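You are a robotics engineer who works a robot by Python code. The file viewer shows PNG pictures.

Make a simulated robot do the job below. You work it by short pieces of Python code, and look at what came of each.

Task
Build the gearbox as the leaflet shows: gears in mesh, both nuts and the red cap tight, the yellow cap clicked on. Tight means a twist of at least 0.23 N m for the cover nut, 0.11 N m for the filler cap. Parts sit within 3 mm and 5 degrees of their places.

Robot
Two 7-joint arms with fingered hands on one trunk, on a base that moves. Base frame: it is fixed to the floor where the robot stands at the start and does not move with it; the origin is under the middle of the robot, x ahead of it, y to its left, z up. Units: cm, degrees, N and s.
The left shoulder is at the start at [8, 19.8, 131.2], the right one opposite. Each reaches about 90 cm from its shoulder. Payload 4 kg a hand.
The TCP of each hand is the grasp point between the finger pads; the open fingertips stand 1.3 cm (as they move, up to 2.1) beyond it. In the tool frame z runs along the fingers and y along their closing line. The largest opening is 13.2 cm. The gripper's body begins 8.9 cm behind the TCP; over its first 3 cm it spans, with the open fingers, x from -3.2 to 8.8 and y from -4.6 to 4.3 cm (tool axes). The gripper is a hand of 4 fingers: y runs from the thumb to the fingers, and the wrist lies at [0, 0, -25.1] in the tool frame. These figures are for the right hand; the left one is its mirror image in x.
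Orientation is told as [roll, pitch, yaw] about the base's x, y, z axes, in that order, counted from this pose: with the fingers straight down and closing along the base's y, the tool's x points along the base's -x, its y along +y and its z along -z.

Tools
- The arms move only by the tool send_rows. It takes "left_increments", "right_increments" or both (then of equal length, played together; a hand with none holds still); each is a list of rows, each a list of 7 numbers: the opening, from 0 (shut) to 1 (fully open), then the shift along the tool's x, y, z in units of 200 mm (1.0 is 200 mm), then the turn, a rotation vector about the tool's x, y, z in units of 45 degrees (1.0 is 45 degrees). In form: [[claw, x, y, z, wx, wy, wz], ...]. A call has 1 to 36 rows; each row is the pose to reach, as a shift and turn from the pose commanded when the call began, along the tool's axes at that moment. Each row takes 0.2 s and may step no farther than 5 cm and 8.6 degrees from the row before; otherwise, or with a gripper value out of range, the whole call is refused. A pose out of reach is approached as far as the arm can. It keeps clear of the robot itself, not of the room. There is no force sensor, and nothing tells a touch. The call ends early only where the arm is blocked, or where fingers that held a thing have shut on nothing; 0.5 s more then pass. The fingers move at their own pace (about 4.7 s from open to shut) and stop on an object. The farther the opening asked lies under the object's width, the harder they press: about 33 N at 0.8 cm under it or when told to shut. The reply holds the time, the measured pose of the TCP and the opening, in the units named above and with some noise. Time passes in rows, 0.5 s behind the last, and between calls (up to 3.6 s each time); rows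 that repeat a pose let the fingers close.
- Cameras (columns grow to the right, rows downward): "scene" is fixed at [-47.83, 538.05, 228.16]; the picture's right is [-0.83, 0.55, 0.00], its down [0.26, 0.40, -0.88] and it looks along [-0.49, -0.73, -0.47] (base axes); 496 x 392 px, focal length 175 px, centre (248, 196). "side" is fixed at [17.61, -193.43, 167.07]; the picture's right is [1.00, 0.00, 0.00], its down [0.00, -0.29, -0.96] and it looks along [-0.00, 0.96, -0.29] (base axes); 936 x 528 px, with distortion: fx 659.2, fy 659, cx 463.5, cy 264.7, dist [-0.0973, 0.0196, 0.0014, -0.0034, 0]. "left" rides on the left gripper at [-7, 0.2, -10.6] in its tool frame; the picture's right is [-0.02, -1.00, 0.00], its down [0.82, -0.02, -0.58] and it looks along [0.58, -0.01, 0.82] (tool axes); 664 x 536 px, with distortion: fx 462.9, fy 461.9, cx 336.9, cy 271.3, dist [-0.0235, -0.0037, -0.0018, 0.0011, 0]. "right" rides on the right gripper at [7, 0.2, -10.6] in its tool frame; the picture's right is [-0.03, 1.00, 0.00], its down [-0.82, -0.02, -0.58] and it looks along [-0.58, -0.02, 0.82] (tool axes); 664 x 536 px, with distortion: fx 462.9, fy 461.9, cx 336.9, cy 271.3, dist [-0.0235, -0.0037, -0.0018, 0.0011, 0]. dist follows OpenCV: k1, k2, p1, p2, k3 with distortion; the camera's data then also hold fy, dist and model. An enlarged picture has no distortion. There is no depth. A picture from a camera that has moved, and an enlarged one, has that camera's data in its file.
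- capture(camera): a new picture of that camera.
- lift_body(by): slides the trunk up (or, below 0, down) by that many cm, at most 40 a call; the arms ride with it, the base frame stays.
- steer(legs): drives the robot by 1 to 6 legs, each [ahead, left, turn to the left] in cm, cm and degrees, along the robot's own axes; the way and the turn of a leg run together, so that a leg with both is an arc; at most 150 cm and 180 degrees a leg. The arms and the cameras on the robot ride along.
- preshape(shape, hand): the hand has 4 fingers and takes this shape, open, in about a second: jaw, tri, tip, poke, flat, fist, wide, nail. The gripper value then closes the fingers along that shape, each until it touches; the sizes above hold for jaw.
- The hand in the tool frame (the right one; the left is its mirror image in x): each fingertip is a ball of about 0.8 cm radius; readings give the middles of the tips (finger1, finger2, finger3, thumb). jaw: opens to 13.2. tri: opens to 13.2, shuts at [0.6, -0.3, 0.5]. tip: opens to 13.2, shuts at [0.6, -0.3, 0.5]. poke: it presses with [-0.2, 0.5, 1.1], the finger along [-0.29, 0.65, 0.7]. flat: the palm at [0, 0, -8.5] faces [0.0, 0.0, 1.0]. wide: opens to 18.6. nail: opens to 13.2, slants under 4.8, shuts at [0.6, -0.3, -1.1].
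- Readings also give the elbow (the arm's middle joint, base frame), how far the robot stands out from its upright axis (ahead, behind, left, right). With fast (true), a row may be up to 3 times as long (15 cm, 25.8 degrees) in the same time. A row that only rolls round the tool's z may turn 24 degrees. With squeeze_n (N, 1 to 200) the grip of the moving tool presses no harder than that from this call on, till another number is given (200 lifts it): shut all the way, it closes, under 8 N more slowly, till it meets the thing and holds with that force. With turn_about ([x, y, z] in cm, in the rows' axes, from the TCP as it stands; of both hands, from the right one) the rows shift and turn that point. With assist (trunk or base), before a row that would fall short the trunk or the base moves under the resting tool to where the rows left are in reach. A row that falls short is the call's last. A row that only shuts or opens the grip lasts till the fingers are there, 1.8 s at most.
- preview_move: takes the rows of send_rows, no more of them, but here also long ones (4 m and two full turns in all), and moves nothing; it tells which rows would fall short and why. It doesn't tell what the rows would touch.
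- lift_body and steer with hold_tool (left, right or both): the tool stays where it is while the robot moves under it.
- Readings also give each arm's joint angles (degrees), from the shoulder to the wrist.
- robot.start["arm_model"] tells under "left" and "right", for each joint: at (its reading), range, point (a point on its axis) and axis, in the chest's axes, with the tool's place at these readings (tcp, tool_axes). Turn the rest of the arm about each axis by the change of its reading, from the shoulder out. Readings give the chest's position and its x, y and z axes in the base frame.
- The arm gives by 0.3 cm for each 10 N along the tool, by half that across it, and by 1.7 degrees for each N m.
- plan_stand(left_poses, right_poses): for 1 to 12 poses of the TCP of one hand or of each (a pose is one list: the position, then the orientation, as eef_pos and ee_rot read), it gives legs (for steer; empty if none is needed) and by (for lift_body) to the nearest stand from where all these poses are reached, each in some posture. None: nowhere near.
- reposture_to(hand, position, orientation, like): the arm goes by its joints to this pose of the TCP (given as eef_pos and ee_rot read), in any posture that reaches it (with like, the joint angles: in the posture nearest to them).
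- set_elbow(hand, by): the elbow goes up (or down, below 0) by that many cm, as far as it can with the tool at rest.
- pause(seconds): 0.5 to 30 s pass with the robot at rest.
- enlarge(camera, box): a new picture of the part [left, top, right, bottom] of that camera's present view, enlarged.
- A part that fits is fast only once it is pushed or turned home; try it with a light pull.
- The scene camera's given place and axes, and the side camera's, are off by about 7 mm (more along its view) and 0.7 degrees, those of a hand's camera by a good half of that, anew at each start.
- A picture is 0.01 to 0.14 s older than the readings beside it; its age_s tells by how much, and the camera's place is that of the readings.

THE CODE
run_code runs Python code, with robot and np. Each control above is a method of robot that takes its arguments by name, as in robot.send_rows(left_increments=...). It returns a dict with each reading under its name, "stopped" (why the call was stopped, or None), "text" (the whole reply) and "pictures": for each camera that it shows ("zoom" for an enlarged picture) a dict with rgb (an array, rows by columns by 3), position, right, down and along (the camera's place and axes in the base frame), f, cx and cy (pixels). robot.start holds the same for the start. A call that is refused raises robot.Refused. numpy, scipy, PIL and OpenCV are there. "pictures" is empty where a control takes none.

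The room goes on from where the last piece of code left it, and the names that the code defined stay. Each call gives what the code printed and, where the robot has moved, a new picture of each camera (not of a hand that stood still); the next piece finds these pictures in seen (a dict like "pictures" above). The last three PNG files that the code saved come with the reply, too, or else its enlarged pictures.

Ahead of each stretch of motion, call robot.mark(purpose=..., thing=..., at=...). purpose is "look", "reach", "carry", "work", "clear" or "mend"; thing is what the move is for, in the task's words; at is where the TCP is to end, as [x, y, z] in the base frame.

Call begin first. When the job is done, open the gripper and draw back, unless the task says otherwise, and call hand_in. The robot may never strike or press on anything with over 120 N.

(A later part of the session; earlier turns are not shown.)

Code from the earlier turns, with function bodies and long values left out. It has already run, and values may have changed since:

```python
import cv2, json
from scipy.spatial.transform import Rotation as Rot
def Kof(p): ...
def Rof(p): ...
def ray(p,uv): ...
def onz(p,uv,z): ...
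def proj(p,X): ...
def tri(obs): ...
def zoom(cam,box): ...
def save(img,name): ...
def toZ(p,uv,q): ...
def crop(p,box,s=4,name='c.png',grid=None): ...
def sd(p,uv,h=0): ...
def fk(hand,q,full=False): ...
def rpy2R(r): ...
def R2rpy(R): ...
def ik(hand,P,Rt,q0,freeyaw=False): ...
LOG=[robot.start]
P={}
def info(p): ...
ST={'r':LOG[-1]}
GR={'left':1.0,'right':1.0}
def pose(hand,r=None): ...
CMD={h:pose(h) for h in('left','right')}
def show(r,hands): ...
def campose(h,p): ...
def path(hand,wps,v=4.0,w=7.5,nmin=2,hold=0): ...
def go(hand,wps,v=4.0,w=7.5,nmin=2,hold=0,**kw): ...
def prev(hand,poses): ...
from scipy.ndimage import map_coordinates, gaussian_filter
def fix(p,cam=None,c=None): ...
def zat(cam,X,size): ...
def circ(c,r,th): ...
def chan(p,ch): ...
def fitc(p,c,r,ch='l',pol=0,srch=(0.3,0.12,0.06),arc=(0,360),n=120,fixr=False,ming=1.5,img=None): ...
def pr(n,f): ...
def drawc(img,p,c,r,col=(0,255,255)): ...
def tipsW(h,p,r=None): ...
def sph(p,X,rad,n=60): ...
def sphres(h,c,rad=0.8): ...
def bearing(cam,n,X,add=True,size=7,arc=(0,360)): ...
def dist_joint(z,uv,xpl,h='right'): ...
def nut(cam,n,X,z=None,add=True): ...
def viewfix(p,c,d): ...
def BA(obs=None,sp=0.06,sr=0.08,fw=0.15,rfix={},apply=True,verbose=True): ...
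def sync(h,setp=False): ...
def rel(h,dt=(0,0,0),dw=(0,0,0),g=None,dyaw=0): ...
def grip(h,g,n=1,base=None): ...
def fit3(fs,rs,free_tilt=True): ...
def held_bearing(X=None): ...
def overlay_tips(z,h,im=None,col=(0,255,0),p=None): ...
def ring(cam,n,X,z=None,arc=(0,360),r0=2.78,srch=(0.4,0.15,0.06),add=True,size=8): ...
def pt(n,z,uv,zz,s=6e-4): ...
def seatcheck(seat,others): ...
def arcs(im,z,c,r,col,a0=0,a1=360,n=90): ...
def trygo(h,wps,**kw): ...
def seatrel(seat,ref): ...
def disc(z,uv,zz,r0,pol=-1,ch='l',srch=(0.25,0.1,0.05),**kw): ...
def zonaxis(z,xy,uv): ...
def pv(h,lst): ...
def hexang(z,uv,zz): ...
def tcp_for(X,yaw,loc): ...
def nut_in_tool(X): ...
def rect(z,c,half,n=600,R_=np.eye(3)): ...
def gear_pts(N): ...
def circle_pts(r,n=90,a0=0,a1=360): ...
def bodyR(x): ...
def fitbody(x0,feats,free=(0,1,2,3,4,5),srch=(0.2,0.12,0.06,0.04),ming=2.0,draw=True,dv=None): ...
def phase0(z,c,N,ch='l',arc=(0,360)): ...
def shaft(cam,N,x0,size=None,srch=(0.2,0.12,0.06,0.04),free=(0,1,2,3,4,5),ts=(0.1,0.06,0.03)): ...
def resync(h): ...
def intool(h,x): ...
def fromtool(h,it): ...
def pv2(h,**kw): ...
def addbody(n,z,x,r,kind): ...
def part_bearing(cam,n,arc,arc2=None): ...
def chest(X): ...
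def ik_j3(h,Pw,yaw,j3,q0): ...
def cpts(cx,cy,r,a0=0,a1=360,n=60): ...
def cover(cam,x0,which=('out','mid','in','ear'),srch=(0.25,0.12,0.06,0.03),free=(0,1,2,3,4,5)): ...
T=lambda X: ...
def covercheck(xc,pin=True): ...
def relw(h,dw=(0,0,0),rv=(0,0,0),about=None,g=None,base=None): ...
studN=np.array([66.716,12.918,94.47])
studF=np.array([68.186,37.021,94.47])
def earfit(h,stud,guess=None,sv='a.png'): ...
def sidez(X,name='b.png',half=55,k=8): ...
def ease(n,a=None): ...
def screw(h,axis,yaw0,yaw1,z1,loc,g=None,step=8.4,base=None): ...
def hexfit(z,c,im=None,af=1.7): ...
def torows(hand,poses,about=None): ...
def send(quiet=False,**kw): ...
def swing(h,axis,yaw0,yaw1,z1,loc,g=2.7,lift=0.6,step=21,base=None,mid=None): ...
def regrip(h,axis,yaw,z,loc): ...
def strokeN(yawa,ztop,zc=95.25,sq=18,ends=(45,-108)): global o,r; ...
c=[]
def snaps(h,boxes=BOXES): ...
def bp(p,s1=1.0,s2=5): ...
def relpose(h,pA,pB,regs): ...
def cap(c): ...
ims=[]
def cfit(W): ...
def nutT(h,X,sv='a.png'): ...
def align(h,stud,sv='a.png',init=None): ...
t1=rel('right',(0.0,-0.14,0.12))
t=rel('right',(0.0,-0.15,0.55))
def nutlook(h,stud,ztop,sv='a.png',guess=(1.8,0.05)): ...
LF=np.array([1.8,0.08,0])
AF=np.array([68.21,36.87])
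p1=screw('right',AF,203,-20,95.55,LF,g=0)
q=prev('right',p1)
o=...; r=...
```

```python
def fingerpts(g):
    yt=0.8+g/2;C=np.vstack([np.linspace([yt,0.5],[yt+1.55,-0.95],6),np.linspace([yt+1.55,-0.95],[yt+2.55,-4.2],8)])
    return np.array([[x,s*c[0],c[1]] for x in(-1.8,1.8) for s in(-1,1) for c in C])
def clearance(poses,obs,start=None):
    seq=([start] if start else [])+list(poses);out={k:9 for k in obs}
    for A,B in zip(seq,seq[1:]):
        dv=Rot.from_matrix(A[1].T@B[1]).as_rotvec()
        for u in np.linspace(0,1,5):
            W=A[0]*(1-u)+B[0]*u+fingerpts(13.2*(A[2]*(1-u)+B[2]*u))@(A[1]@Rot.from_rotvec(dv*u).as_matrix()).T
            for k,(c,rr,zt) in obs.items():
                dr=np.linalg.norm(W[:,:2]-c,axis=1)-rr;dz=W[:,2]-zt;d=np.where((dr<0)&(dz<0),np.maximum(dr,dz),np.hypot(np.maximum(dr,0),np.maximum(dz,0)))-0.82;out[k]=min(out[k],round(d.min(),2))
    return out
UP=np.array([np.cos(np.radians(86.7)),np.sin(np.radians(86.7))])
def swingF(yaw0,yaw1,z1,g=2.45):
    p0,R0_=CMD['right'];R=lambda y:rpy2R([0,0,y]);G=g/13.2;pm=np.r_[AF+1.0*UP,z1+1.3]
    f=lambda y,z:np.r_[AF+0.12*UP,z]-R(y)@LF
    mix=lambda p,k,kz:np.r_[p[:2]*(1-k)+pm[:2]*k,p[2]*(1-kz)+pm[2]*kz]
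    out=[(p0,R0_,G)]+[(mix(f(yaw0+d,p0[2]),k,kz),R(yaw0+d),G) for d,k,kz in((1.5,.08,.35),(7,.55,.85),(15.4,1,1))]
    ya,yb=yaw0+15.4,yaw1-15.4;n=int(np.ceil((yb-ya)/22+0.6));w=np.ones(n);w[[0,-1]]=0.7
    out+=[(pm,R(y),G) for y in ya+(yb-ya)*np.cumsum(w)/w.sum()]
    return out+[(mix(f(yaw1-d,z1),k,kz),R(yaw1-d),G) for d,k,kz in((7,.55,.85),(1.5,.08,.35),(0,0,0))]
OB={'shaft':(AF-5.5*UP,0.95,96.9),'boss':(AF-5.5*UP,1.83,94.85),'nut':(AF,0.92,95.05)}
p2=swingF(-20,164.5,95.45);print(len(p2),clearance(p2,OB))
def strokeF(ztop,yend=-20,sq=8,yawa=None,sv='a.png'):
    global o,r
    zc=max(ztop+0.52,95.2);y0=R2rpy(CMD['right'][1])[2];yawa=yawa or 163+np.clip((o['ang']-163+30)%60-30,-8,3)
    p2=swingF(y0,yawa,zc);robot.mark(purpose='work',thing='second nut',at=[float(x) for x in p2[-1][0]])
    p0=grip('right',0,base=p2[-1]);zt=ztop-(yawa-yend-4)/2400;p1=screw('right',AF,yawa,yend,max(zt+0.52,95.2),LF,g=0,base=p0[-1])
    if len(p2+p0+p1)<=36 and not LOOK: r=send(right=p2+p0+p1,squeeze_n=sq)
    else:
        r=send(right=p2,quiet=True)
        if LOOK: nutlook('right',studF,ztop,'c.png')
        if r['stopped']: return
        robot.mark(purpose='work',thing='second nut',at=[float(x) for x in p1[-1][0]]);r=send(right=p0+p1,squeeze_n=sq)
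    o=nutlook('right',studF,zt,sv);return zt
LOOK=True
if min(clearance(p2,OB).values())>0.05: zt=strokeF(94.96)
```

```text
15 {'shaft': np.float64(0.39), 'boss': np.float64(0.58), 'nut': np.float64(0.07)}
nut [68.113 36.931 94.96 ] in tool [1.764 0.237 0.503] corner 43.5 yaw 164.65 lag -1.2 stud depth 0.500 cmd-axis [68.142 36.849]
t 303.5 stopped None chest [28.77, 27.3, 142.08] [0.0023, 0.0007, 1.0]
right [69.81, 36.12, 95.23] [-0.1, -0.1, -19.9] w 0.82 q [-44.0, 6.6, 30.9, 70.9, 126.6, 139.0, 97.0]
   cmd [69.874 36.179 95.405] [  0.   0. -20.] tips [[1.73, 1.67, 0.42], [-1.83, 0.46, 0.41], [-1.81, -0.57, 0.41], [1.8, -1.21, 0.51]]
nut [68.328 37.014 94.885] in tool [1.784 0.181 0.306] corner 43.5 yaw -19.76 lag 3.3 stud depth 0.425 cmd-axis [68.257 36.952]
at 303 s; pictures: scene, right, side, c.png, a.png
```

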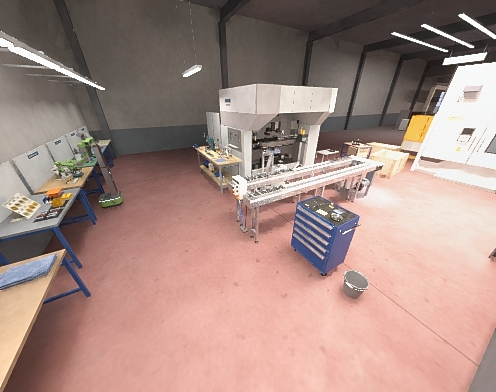

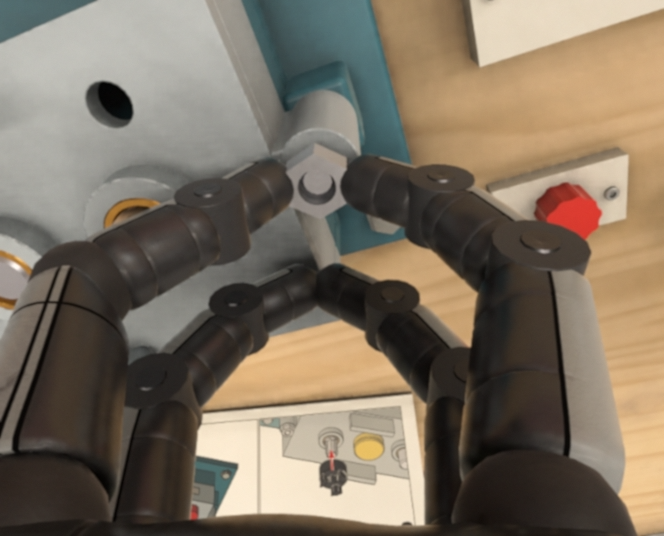

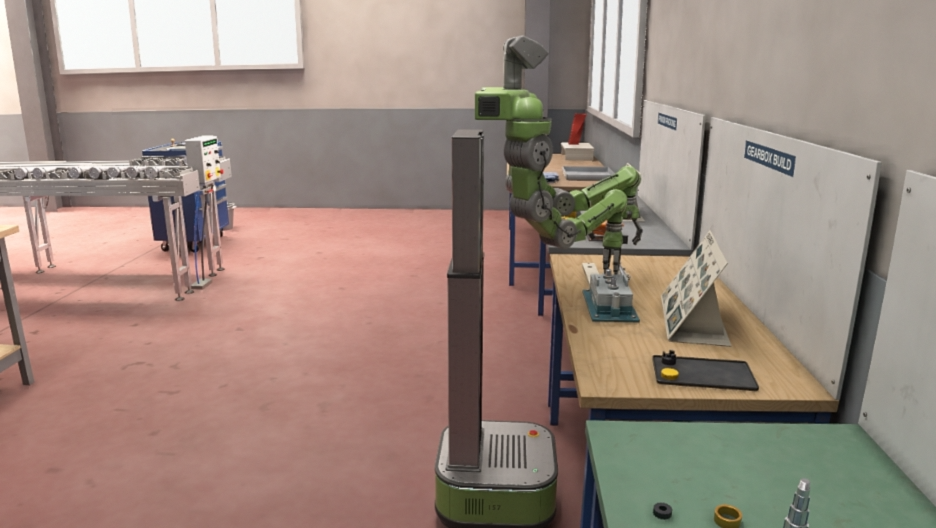

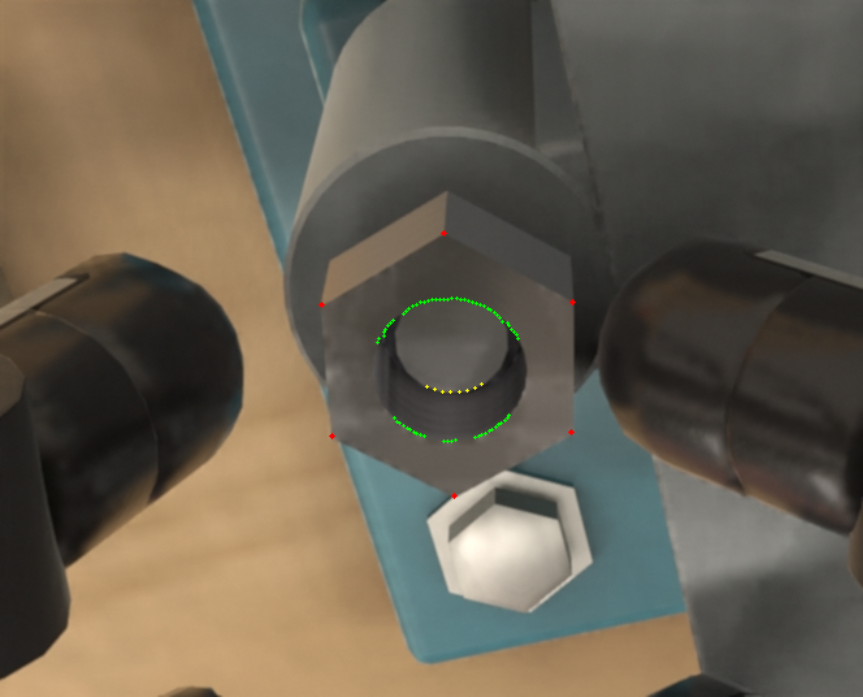

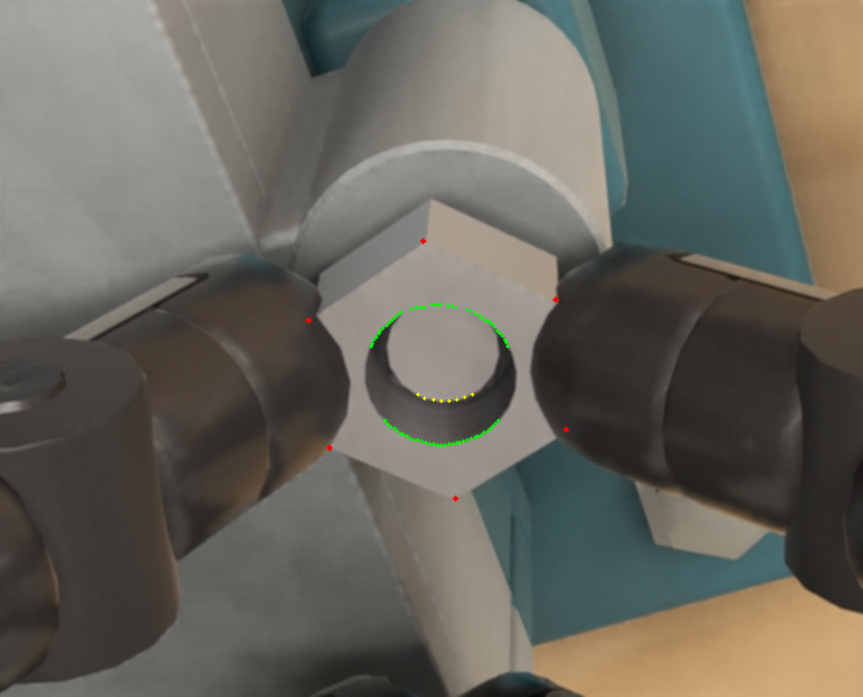

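```python
P['red4']=zat('right',[77.25,45.75,87.3],6);P['fill1']=zat('right',[64.36,32.3,93.7],4);P['inb']=cap('right')
LOOK=False;AF=np.array([68.21,36.89])
for k in range(4):
    d0=o['d'];zt=strokeF(zt,sv='a.png')
    if r['stopped'] or d0-o['d']<0.04: print('check');break
sidez(studF+[0,0,1]);
```

```text
t 314.7 stopped None chest [28.77, 27.34, 142.07] [0.0023, 0.001, 1.0]
right [69.84, 36.07, 95.02] [-0.2, 0.1, -19.7] w 0.65 q [-44.0, 5.9, 32.3, 69.7, 127.2, 138.3, 97.3]
   cmd [69.874 36.199 95.33 ] [  0.   0. -20.] tips [[1.79, 1.61, 0.48], [-1.79, 0.43, 0.47], [-1.76, -0.73, 0.47], [1.95, -1.29, 0.54]]
nut [68.347 37.01  94.81 ] in tool [1.758 0.172 0.364] corner 41.5 yaw -19.66 lag 1.2 stud depth 0.350 cmd-axis [68.277 36.952]
t 325.7 stopped None chest [28.97, 27.19, 142.02] [0.0024, 0.0008, 1.0]
right [69.7, 36.17, 94.92] [0.0, -0.1, -20.2] w 0.7 q [-44.1, 6.6, 30.3, 71.5, 126.9, 138.6, 97.7]
   cmd [69.874 36.199 95.256] [  0.   0. -20.] tips [[1.8, 1.53, 0.46], [-1.83, 0.38, 0.49], [-1.78, -0.67, 0.52], [1.81, -1.21, 0.47]]
nut [68.302 36.85  94.736] in tool [1.673 0.157 0.431] corner 42.5 yaw -20.11 lag 2.6 stud depth 0.275 cmd-axis [68.358 36.922]
t 336.5 stopped None chest [28.81, 27.3, 142.09] [0.0024, 0.0006, 1.0]
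right [69.99, 36.01, 95.09] [-0.5, -0.2, -19.9] w 0.62 q [-44.1, 7.4, 29.2, 71.8, 125.9, 139.5, 96.5]
   cmd [69.874 36.199 95.2  ] [  0.   0. -20.] tips [[1.79, 1.63, 0.48], [-1.85, 0.61, 0.37], [-1.8, -0.63, 0.46], [1.76, -1.17, 0.53]]
nut [68.388 36.906 94.662] in tool [1.912 0.254 0.44 ] corner 44.0 yaw -19.84 lag 3.8 stud depth 0.205 cmd-axis [68.163 37.082]
t 347.5 stopped None chest [28.79, 27.28, 142.36] [0.0026, 0.0008, 1.0]
right [69.94, 36.08, 94.99] [-0.4, 0.0, -19.8] w 0.69 q [-44.0, 7.6, 28.7, 71.6, 127.1, 138.2, 97.5]
   cmd [69.874 36.199 95.2  ] [  0.   0. -20.] tips [[1.8, 1.54, 0.58], [-1.77, 0.5, 0.4], [-1.8, -0.57, 0.35], [1.74, -1.28, 0.38]]
nut [68.223 36.927 94.587] in tool [1.891 0.132 0.498] corner 44.0 yaw -19.80 lag 3.8 stud depth 0.135 cmd-axis [68.139 36.961]
at 347 s; pictures: scene, side, a.png, b.png
```

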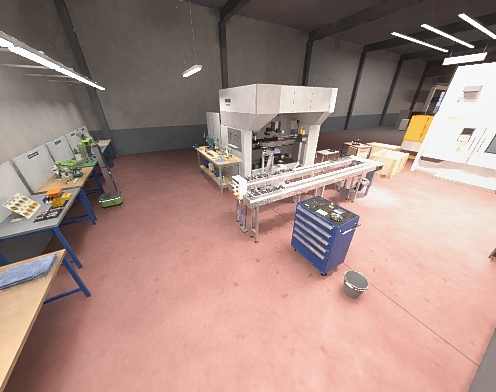

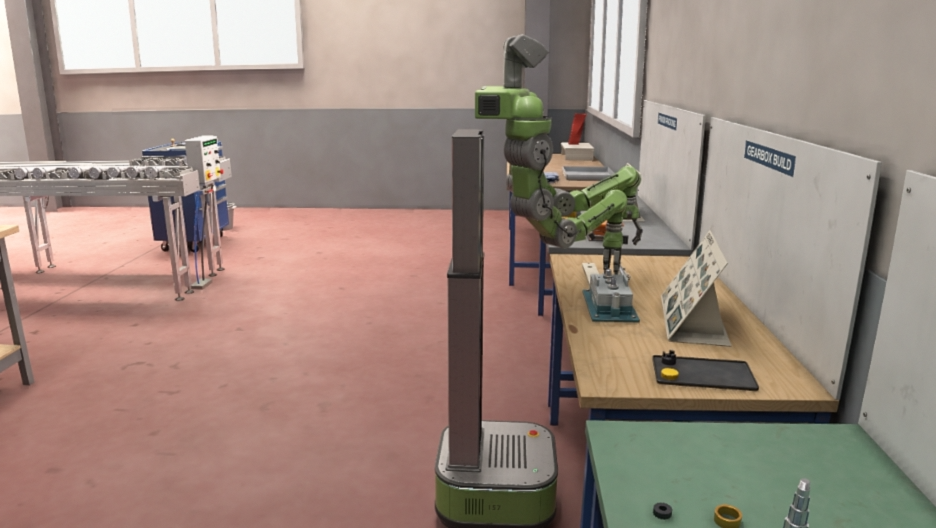

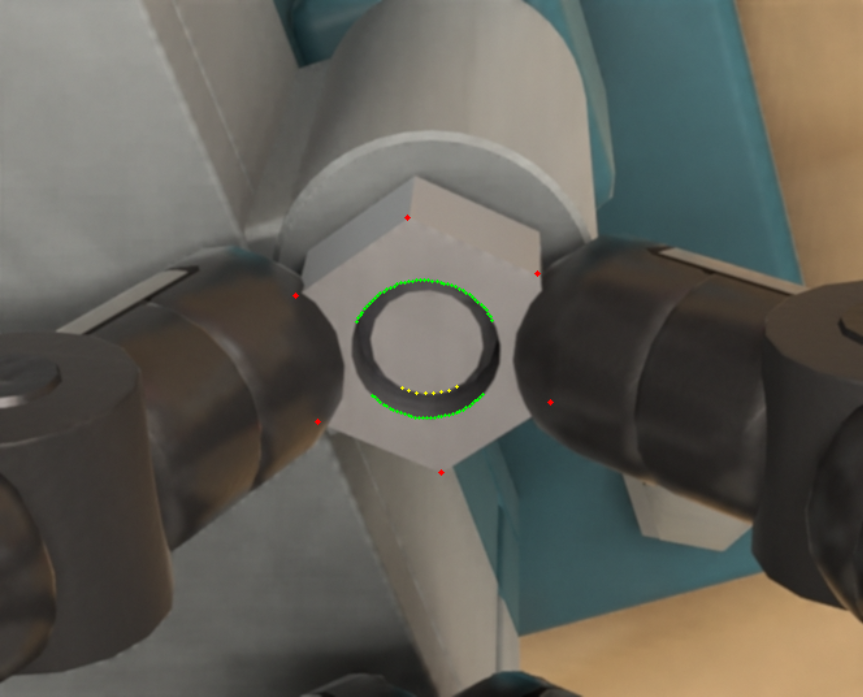

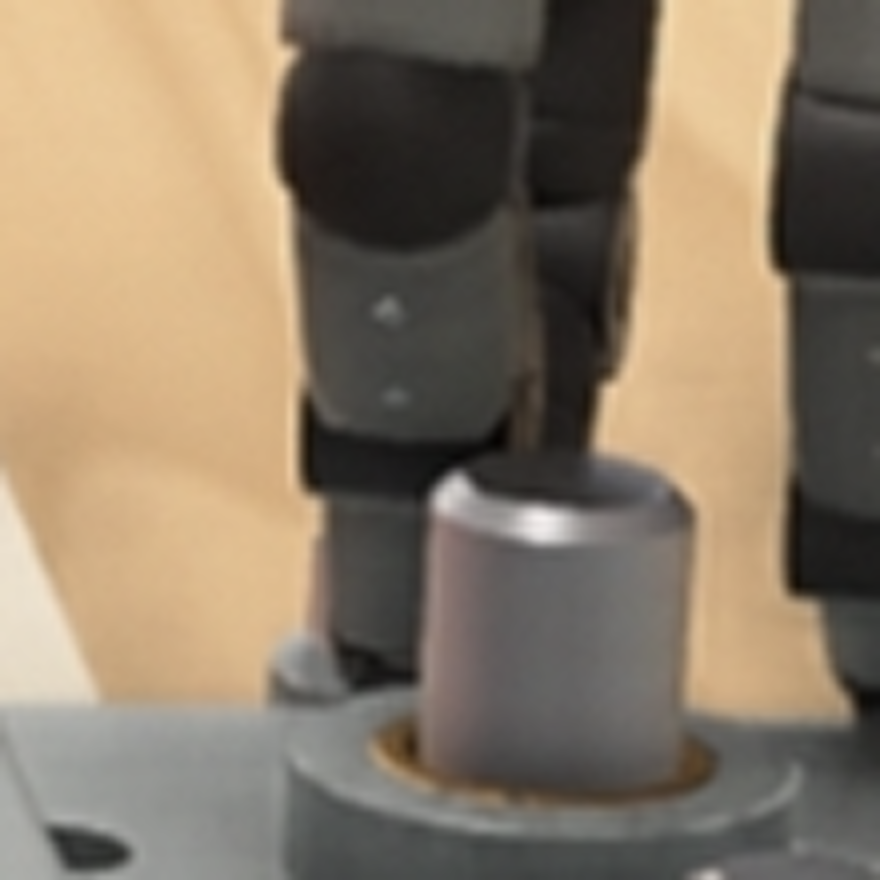

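```python
d0=o['d'];zt=strokeF(zt,sv='c.png')
if not r['stopped'] and d0-o['d']>0.04: zt=strokeF(zt,sq=10,sv='a.png')
sidez(studF+[0,0,1]);
```

```text
t 358.5 stopped None chest [28.9, 27.28, 142.3] [0.0022, 0.0005, 1.0]
right [69.97, 36.14, 94.95] [-0.4, 0.0, -20.0] w 0.88 q [-44.0, 8.0, 27.7, 72.3, 126.8, 138.6, 97.3]
   cmd [69.874 36.199 95.2  ] [  0.   0. -20.] tips [[1.81, 1.54, 0.44], [-1.79, 0.62, 0.33], [-1.77, -0.47, 0.32], [1.84, -1.2, 0.54]]
nut [68.238 36.892 94.512] in tool [1.822 0.217 0.437] corner 44.5 yaw -19.89 lag 4.4 stud depth 0.060 cmd-axis [68.234 37.021]
t 369.0 stopped None chest [28.69, 27.24, 142.71] [0.0018, 0.0007, 1.0]
right [69.87, 36.21, 95.11] [-0.3, 0.2, -19.9] w 0.69 q [-43.9, 7.8, 27.9, 71.8, 127.8, 137.6, 97.9]
   cmd [69.874 36.199 95.2  ] [  0.   0. -20.] tips [[1.76, 1.51, 0.47], [-1.82, 0.49, 0.4], [-1.85, -0.64, 0.43], [1.81, -1.07, 0.5]]
nut [68.318 36.864 94.436] in tool [1.774 0.164 0.718] corner 50.0 yaw -19.74 lag 9.7 stud depth -0.020 cmd-axis [68.257 36.952]
at 369 s; pictures: scene, side, c.png, a.png, b.png
```

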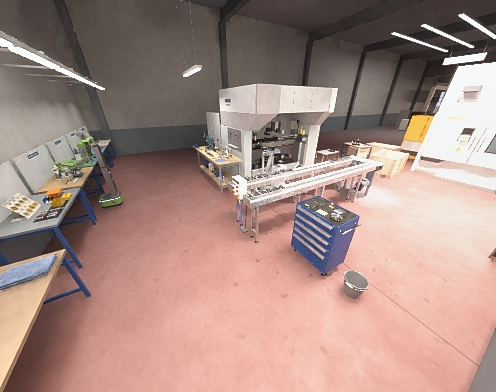

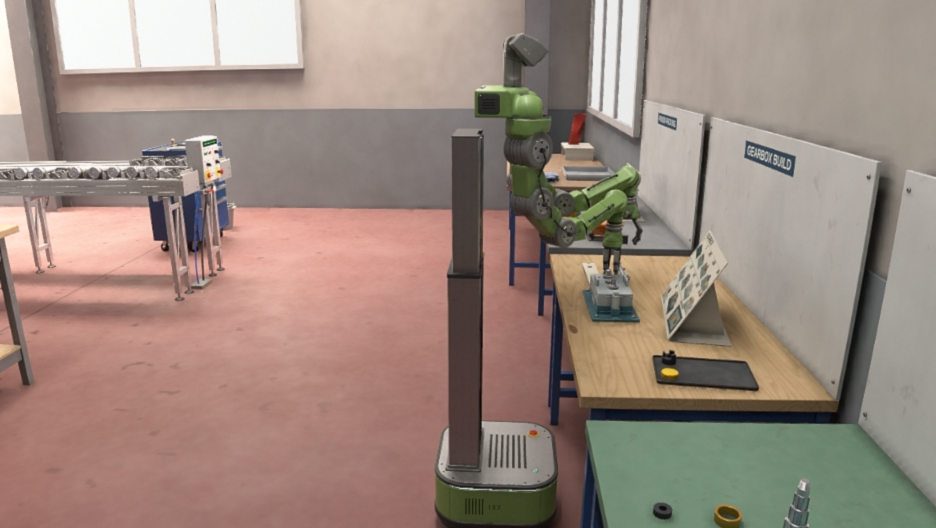

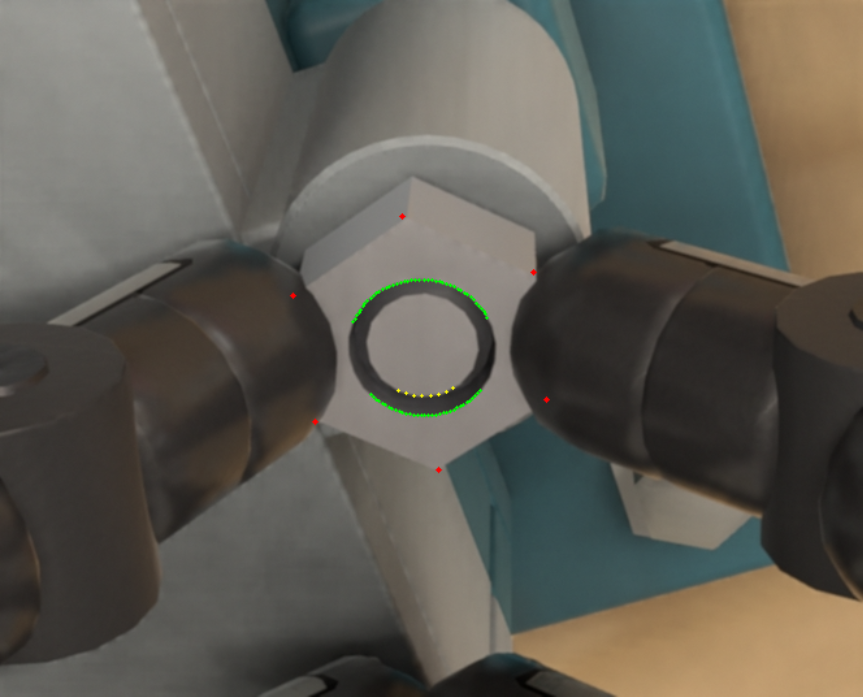

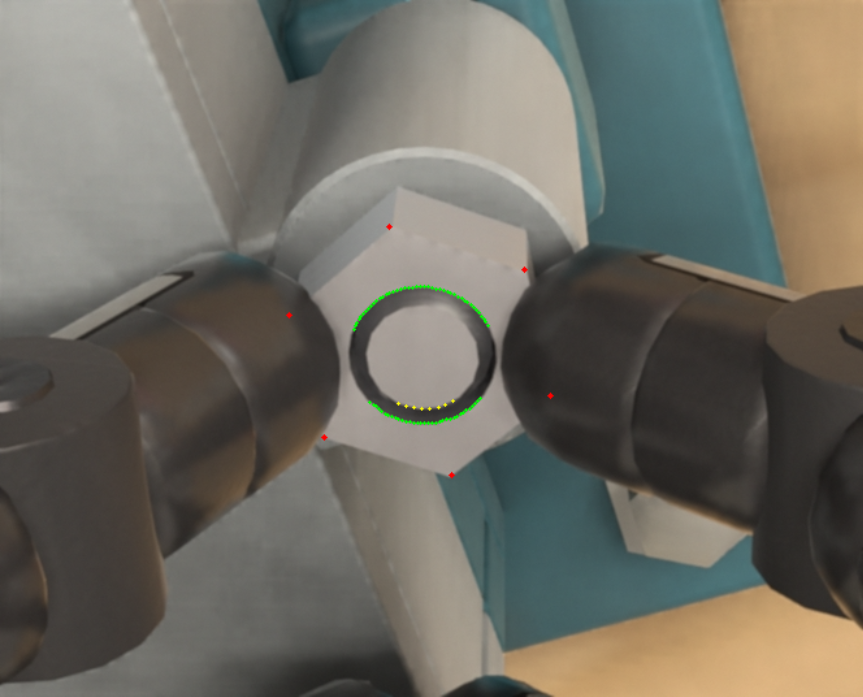

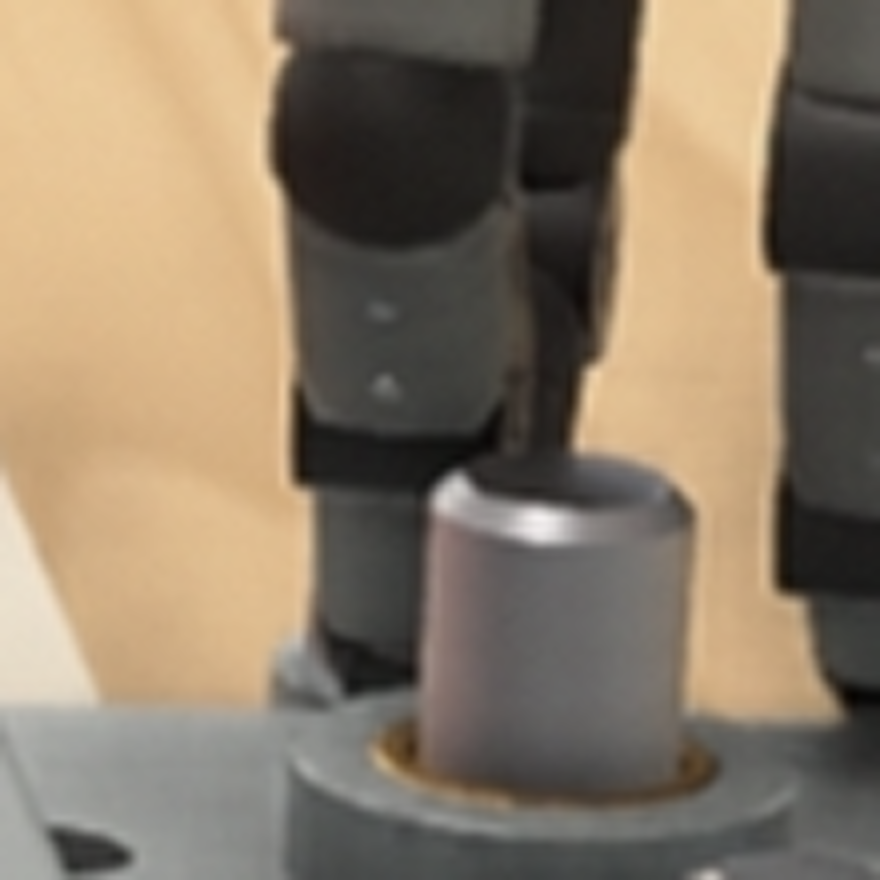

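```python
resync('left');pl=cap('left');zl=zoom('left',[180,0,500,330])
def grid(im,c,half,step=1):
    n=im.shape[0];s=n/(2*half)
    for x in np.arange(np.ceil(c[0]-half),c[0]+half,step):
        u=int(round((x-c[0]+half)*s));cv2.line(im,(u,0),(u,8),(0,0,255),1);cv2.putText(im,'%g'%x,(u-8,20),0,.35,(0,0,255),1)
        for y in np.arange(np.ceil(c[1]-half),c[1]+half,step): cv2.circle(im,(u,int(round((c[1]+half-y)*s))),1,(0,0,255),-1)
    for y in np.arange(np.ceil(c[1]-half),c[1]+half,step):
        v=int(round((c[1]+half-y)*s));cv2.putText(im,'%g'%y,(int(n*.3),v+4),0,.35,(0,0,255),1)
    return im
c=np.array([80,60.5,87.5]);ims=[grid(rect(p,c,12,1200),c,12)[:,350:850] for p in(zl,P['L6'],P['Lc'],P['Lcov'])]
save(np.hstack(ims),'a.png');save(cv2.resize(zl['rgb'],None,fx=2,fy=2),'b.png');sidez([79.5,58,87],'c.png',half=70,k=7);
```

```text
sync left cam [ 79.906  60.172 100.162] [  0.045   0.343 -97.207] read [ 79.99  60.02 100.16] cam-cmd [-0.062  0.153  0.1  ]
cmd now [ 79.948  60.096 100.161] [  0.023   0.322 -97.254]
Traceback (most recent call last):
  File "code131", line 10, in <module>
    c=np.array([80,60.5,87.5]);ims=[grid(rect(p,c,12,1200),c,12)[:,350:850] for p in(zl,P['L6'],P['Lc'],P['Lcov'])]
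                                         ~~~~^^^^^^^^^^^^^
  File "code48", line 10, in rect
    uv=proj(fix(z),X).astype(np.float32).reshape(n,n,2);return cv2.remap(z['rgb'],uv[...,0],uv[...,1],cv2.INTER_CUBIC)
            ~~~^^^
  File "code10", line 7, in fix
    cam=cam or p['cam'];c=COR[cam] if c is None else c
               ~^^^^^^^
KeyError: 'cam'
at 369 s; pictures: 1174_zoom.png
```

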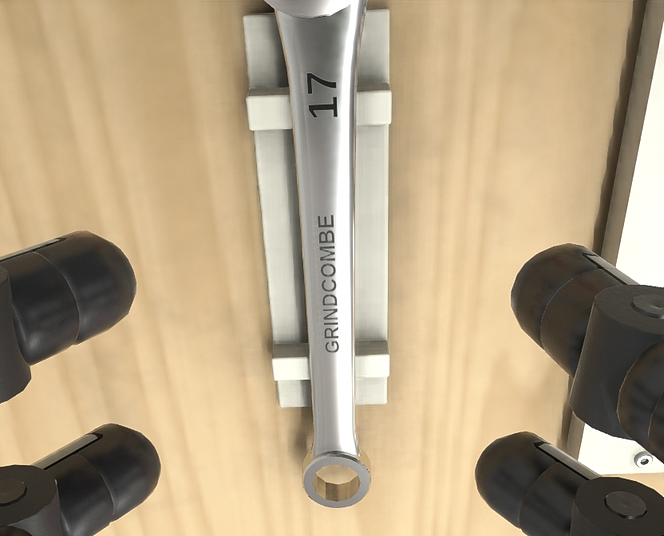

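```python
_zoom=zoom
def zoom(cam,box):
    p=_zoom(cam,box);p['cam']=cam;return p
zl['cam']='left'
for k in('L6','Lc','Lcov','L1s','L1c'): P[k]['cam']='left'
c=np.array([80,60.5,87.5]);ims=[grid(rect(p,c,12,1200),c,12)[:,350:850] for p in(zl,P['L6'],P['Lc'],P['Lcov'])]
save(np.hstack(ims),'a.png');sidez([79.5,58,87],'c.png',half=70,k=7);
```

```text
at 369 s; pictures: a.png, c.png
```

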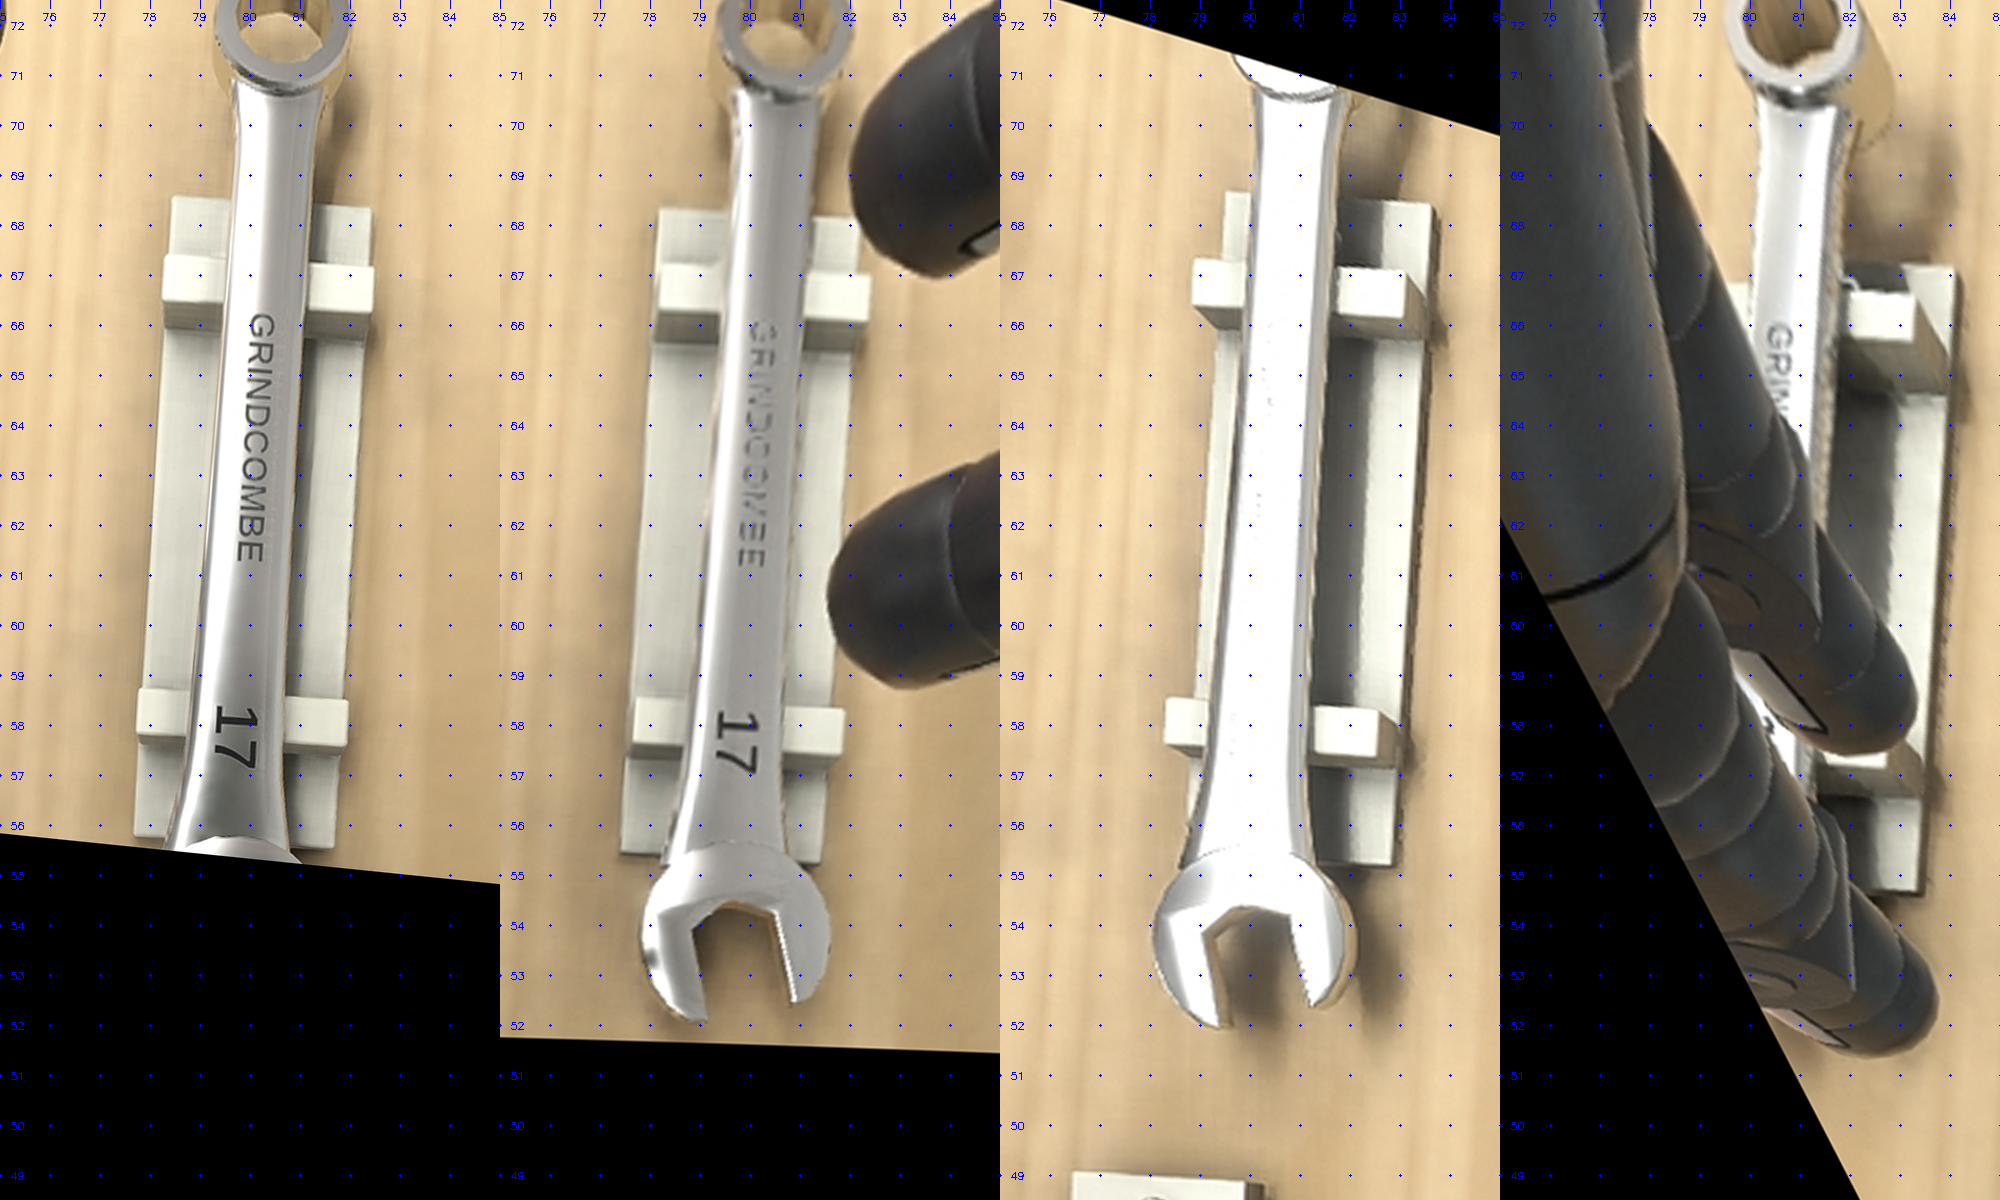

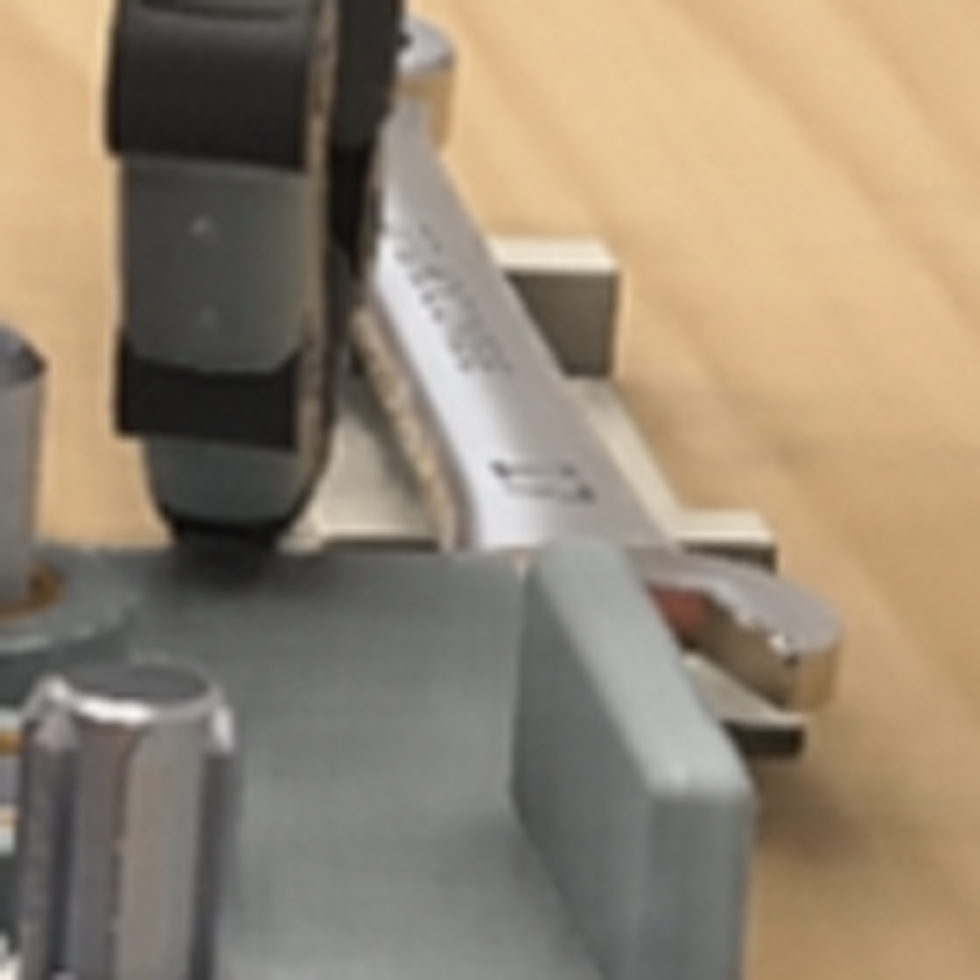

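```python
for i,r_ in enumerate(LOG):
    if r_.get('stopped'): print(i,r_['stopped'],r_['left_eef_pos'],r_['left_joint angles'],r_['right_eef_pos'],r_['right_joint angles'],r_['chest position'],LOG[i-1]['chest position'],LOG[i-1]['right_eef_pos'])
WG=np.array([80.04,62.4,87.2]);JAW=np.array([8.9,0,0]);g=0.15
def wpose(nut,yaw,z): p=tcp_for(nut,yaw,JAW);p[2]=z;return (p,rpy2R([0,0,yaw]),g)
base=[(np.array([80,61,97.]),rpy2R([0,0,-185]),g),(WG,rpy2R([0,0,-273.8]),g),(WG+[0,0,9],rpy2R([0,0,-273.8]),g)]
for name,seq in (('far96',[wpose(studF,96,94.6),wpose(studF,66,94.6),wpose(studF,40,94.6)]),('near',[(np.array([78,30,100.]),rpy2R([0,0,140]),g),(np.array([70,5,100.]),rpy2R([0,0,230]),g),wpose(studN,266,94.6),wpose(studN,220,94.6)]),('near326',[(np.array([78,30,100.]),rpy2R([0,0,140]),g),(np.array([76,10,100.]),rpy2R([0,0,260]),g),wpose(studN,326,94.6),wpose(studN,280,94.6)])):
    print(name,[np.round(s[0],1) for s in seq]);prev('left',base+seq)
```

```text
32 stopped in row 4 (left hand): the held thing left the tool; the commanded pose is now the measured one [67.95, 67.8, 91.33] [39.1, -22.5, 58.0, 65.6, 44.3, -125.9, 5.3] [70.78, -2.57, 102.98] [11.7, -30.1, 83.2, 60.0, 119.2, 148.7, -80.6] [28.76, 27.18, 141.42] [28.75, 27.14, 141.38] [70.75, -2.86, 103.01]
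36 stopped in row 11 (right hand): the arm was blocked; the commanded pose is now the measured one [70.98, 49.81, 99.72] [9.6, -41.1, 84.6, 64.9, 53.5, -139.2, 47.7] [70.71, -2.76, 102.93] [11.7, -30.4, 83.7, 60.0, 119.0, 148.9, -80.9] [28.83, 27.24, 141.06] [28.81, 27.4, 141.31] [70.75, -2.71, 102.94]
37 stopped in row 2 (right hand): the arm was blocked; the commanded pose is now the measured one [70.92, 49.66, 99.58] [9.5, -41.1, 84.6, 64.7, 53.5, -139.1, 48.0] [70.73, -2.76, 103.0] [11.7, -30.5, 83.6, 60.0, 119.0, 148.9, -80.9] [28.81, 27.1, 141.16] [28.83, 27.24, 141.06] [70.71, -2.76, 102.93]
far96 [array([67.3, 45.9, 94.6]), array([71.8, 45.2, 94.6]), array([75. , 42.7, 94.6])]
6 rows left hand would fall short: row 5, 6 (row 5: the arm would meet the other arm; short by 3.4 cm and 23.0 degrees; the last pose is in reach with the trunk moved by -10.0 cm; with assist the robot looks for a place from which the rows are in reach)
left fingertips at the last pose, as now bent (base frame): [[74.1, 46.6, 94.1], [71.3, 44.3, 94.1], [76.2, 38.5, 94.1], [79.0, 40.8, 94.1]]
near [array([ 78.,  30., 100.]), array([ 70.,   5., 100.]), array([66.1,  4. , 94.6]), array([59.9,  7.2, 94.6])]
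7 rows left hand would fall short: row 4, 5, 6, 7 (row 4: the arm would meet the other arm; short by 14.3 cm and 23.0 degrees; the last pose is in reach with the trunk moved by -10.0 cm; with assist the robot looks for a place from which the rows are in reach)
left fingertips at the last pose, as now bent (base frame): [[61.2, 2.9, 94.2], [64.0, 5.2, 94.2], [59.1, 11.0, 94.2], [56.3, 8.7, 94.2]]
near326 [array([ 78.,  30., 100.]), array([ 76.,  10., 100.]), array([74.1,  7.9, 94.6]), array([68.3,  4.2, 94.6])]
7 rows left hand would fall short: row 4, 5, 6, 7 (row 4: the arm would meet the other arm; short by 14.3 cm and 23.0 degrees; another posture of the arm reaches the last pose; with assist the robot looks for a place from which the rows are in reach)
left fingertips at the last pose, as now bent (base frame): [[72.6, 2.8, 94.2], [71.9, 6.4, 94.2], [64.5, 5.0, 94.2], [65.1, 1.5, 94.2]]
at 369 s; pictures: scene, side
```

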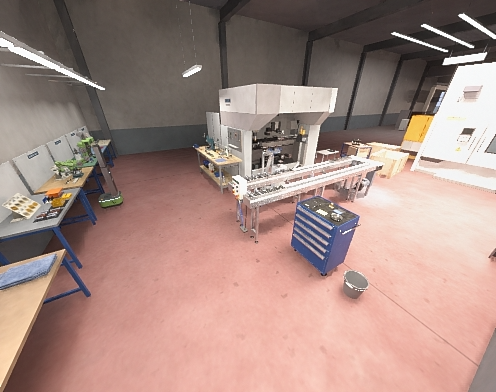

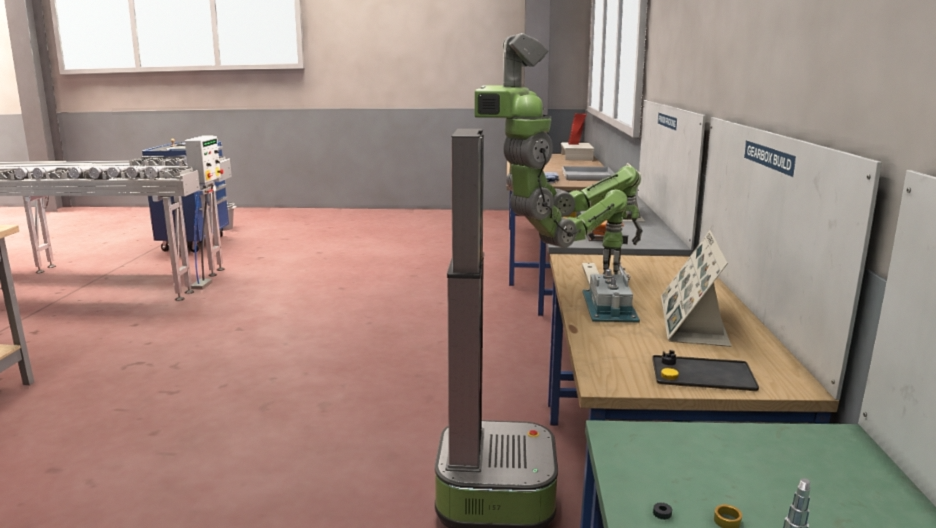

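```python
SH=6*np.array([np.cos(np.radians(-3.6)),np.sin(np.radians(-3.6)),0])
p0=CMD['right'][0];g0=grip('right',2.5);GRs=GR['right'];GR['right']=2.5/13.2
pr_=g0+path('right',[(p0+[0.5,0.3,3.6],-20,2.5),((75,28,100.5),-20,3),((75,0,99.5),-10,5.2),(np.array([68,-27,95])+SH,0,5.2)]);GR['right']=GRs
pl_=path('left',[(WG+SH+[0,0,4.3],-273.8,3.4)]);pl_=[(CMD['left'][0],CMD['left'][1],GR['left'])]+pl_
n=max(len(pr_),len(pl_));pad=lambda p:p+[p[-1]]*(n-len(p))
q=robot.preview_move(left_increments=torows('left',pad(pl_)),right_increments=torows('right',pad(pr_)));print(len(pr_),len(pl_),q['text'][:300])
if 'every row is in reach' in q['text']:
    robot.mark(purpose='reach',thing='wrench',at=[float(x) for x in WG])
    r=send(left=pl_,right=pr_)
    if not r['stopped']:
        base=[(WG,rpy2R([0,0,-273.8]),g),(WG+[0,0,9],rpy2R([0,0,-273.8]),g)]
        prev('left',base+[wpose(studF,96,94.6),wpose(studF,66,94.6),wpose(studF,45,94.6)])
        r=robot.steer(legs=[[-6,0,0]]);LOG.append(r);ST['r']=r;print(r['text']);resync('left');resync('right')
```

```text
22 25 every row is in reach
left fingertips at the last pose, as now bent (base frame): [[82.5, 63.9, 90.9], [82.2, 60.3, 90.9], [89.8, 59.8, 90.9], [90.0, 63.4, 90.9]]
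right fingertips at the last pose, as now bent (base frame): [[72.1, -25.8, 94.4], [75.7, -26.8, 94.5], [75.7, -27.9, 94.5], [72.1, -28.5
t 375.8 stopped None chest [28.93, 27.0, 142.46] [0.0027, -0.0007, 1.0]
left [86.01, 61.88, 91.42] [0.0, 0.1, 86.5] w 3.44 q [21.7, 26.4, 7.4, 65.3, 42.8, -122.9, -158.9]
   cmd [86.028 62.023 91.5  ] [ 0.   0.  86.2] tips [[-1.93, 2.54, 0.5], [1.77, 2.44, 0.45], [1.78, -2.51, 0.46], [-1.85, -2.55, 0.48]]
right [73.97, -27.5, 94.97] [0.0, -0.2, -0.1] w 5.06 q [38.2, 17.8, 36.0, 44.6, 138.5, 121.5, 6.5]
   cmd [ 73.988 -27.377  95.   ] [0. 0. 0.] tips [[1.79, 3.43, 0.52], [-1.79, 3.43, 0.52], [-1.8, -3.35, 0.54], [1.76, -3.27, 0.5]]
5 rows every row is in reach
left fingertips at the last pose, as now bent (base frame): [[74.1, 46.2, 94.1], [71.6, 43.6, 94.1], [75.1, 40.1, 94.1], [77.7, 42.6, 94.1]]
time_s: 377.4
left_eef_pos: [79.58, 62.35, 91.63]
left_ee_rot: [-0.2, 0.1, 86.5]
left_width: 3.43
left_shape: jaw
left_fingertips: [[-1.93, 2.54, 0.5], [1.77, 2.44, 0.45], [1.78, -2.51, 0.46], [-1.85, -2.55, 0.48]]
left_joint angles: [21.7, 26.4, 7.5, 65.3, 42.8, -122.9, -158.9]
left_elbow: [50.41, 52.84, 115.36]
right_eef_pos: [67.47, -27.07, 95.34]
right_ee_rot: [-0.1, -0.4, -0.1]
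right_width: 5.06
right_shape: jaw
right_fingertips: [[1.79, 3.43, 0.52], [-1.79, 3.43, 0.52], [-1.8, -3.35, 0.54], [1.76, -3.27, 0.5]]
right_joint angles: [38.1, 17.7, 36.0, 44.7, 138.2, 121.5, 6.6]
right_elbow: [44.57, -6.58, 119.26]
trunk travel left (down, up): [-83.3, 0.7]
robot x, y, heading: [22.46, 27.74, -3.8]
stands out: [61.2, 27.5, 47.9, 58.6]
chest position: [22.13, 27.63, 142.38]
chest axes: [[0.9979, -0.0644, 0.0019], [0.0644, 0.9979, 0.0002], [-0.0019, -0.0001, 1.0]]
sync left cam [79.54  62.484 91.561] [-0.048  0.087 86.498] read [79.58 62.35 91.63] cam-cmd [-6.488  0.461  0.061]
cmd now [79.56  62.417 91.595] [-0.124  0.094 86.499]
sync right cam [ 67.641 -27.119  95.471] [-0.163 -0.493  0.01 ] read [ 67.47 -27.07  95.34] cam-cmd [-6.347  0.258  0.471]
cmd now [ 67.555 -27.094  95.406] [-0.131 -0.447 -0.045]
at 377 s; pictures: scene, right, left, side
```

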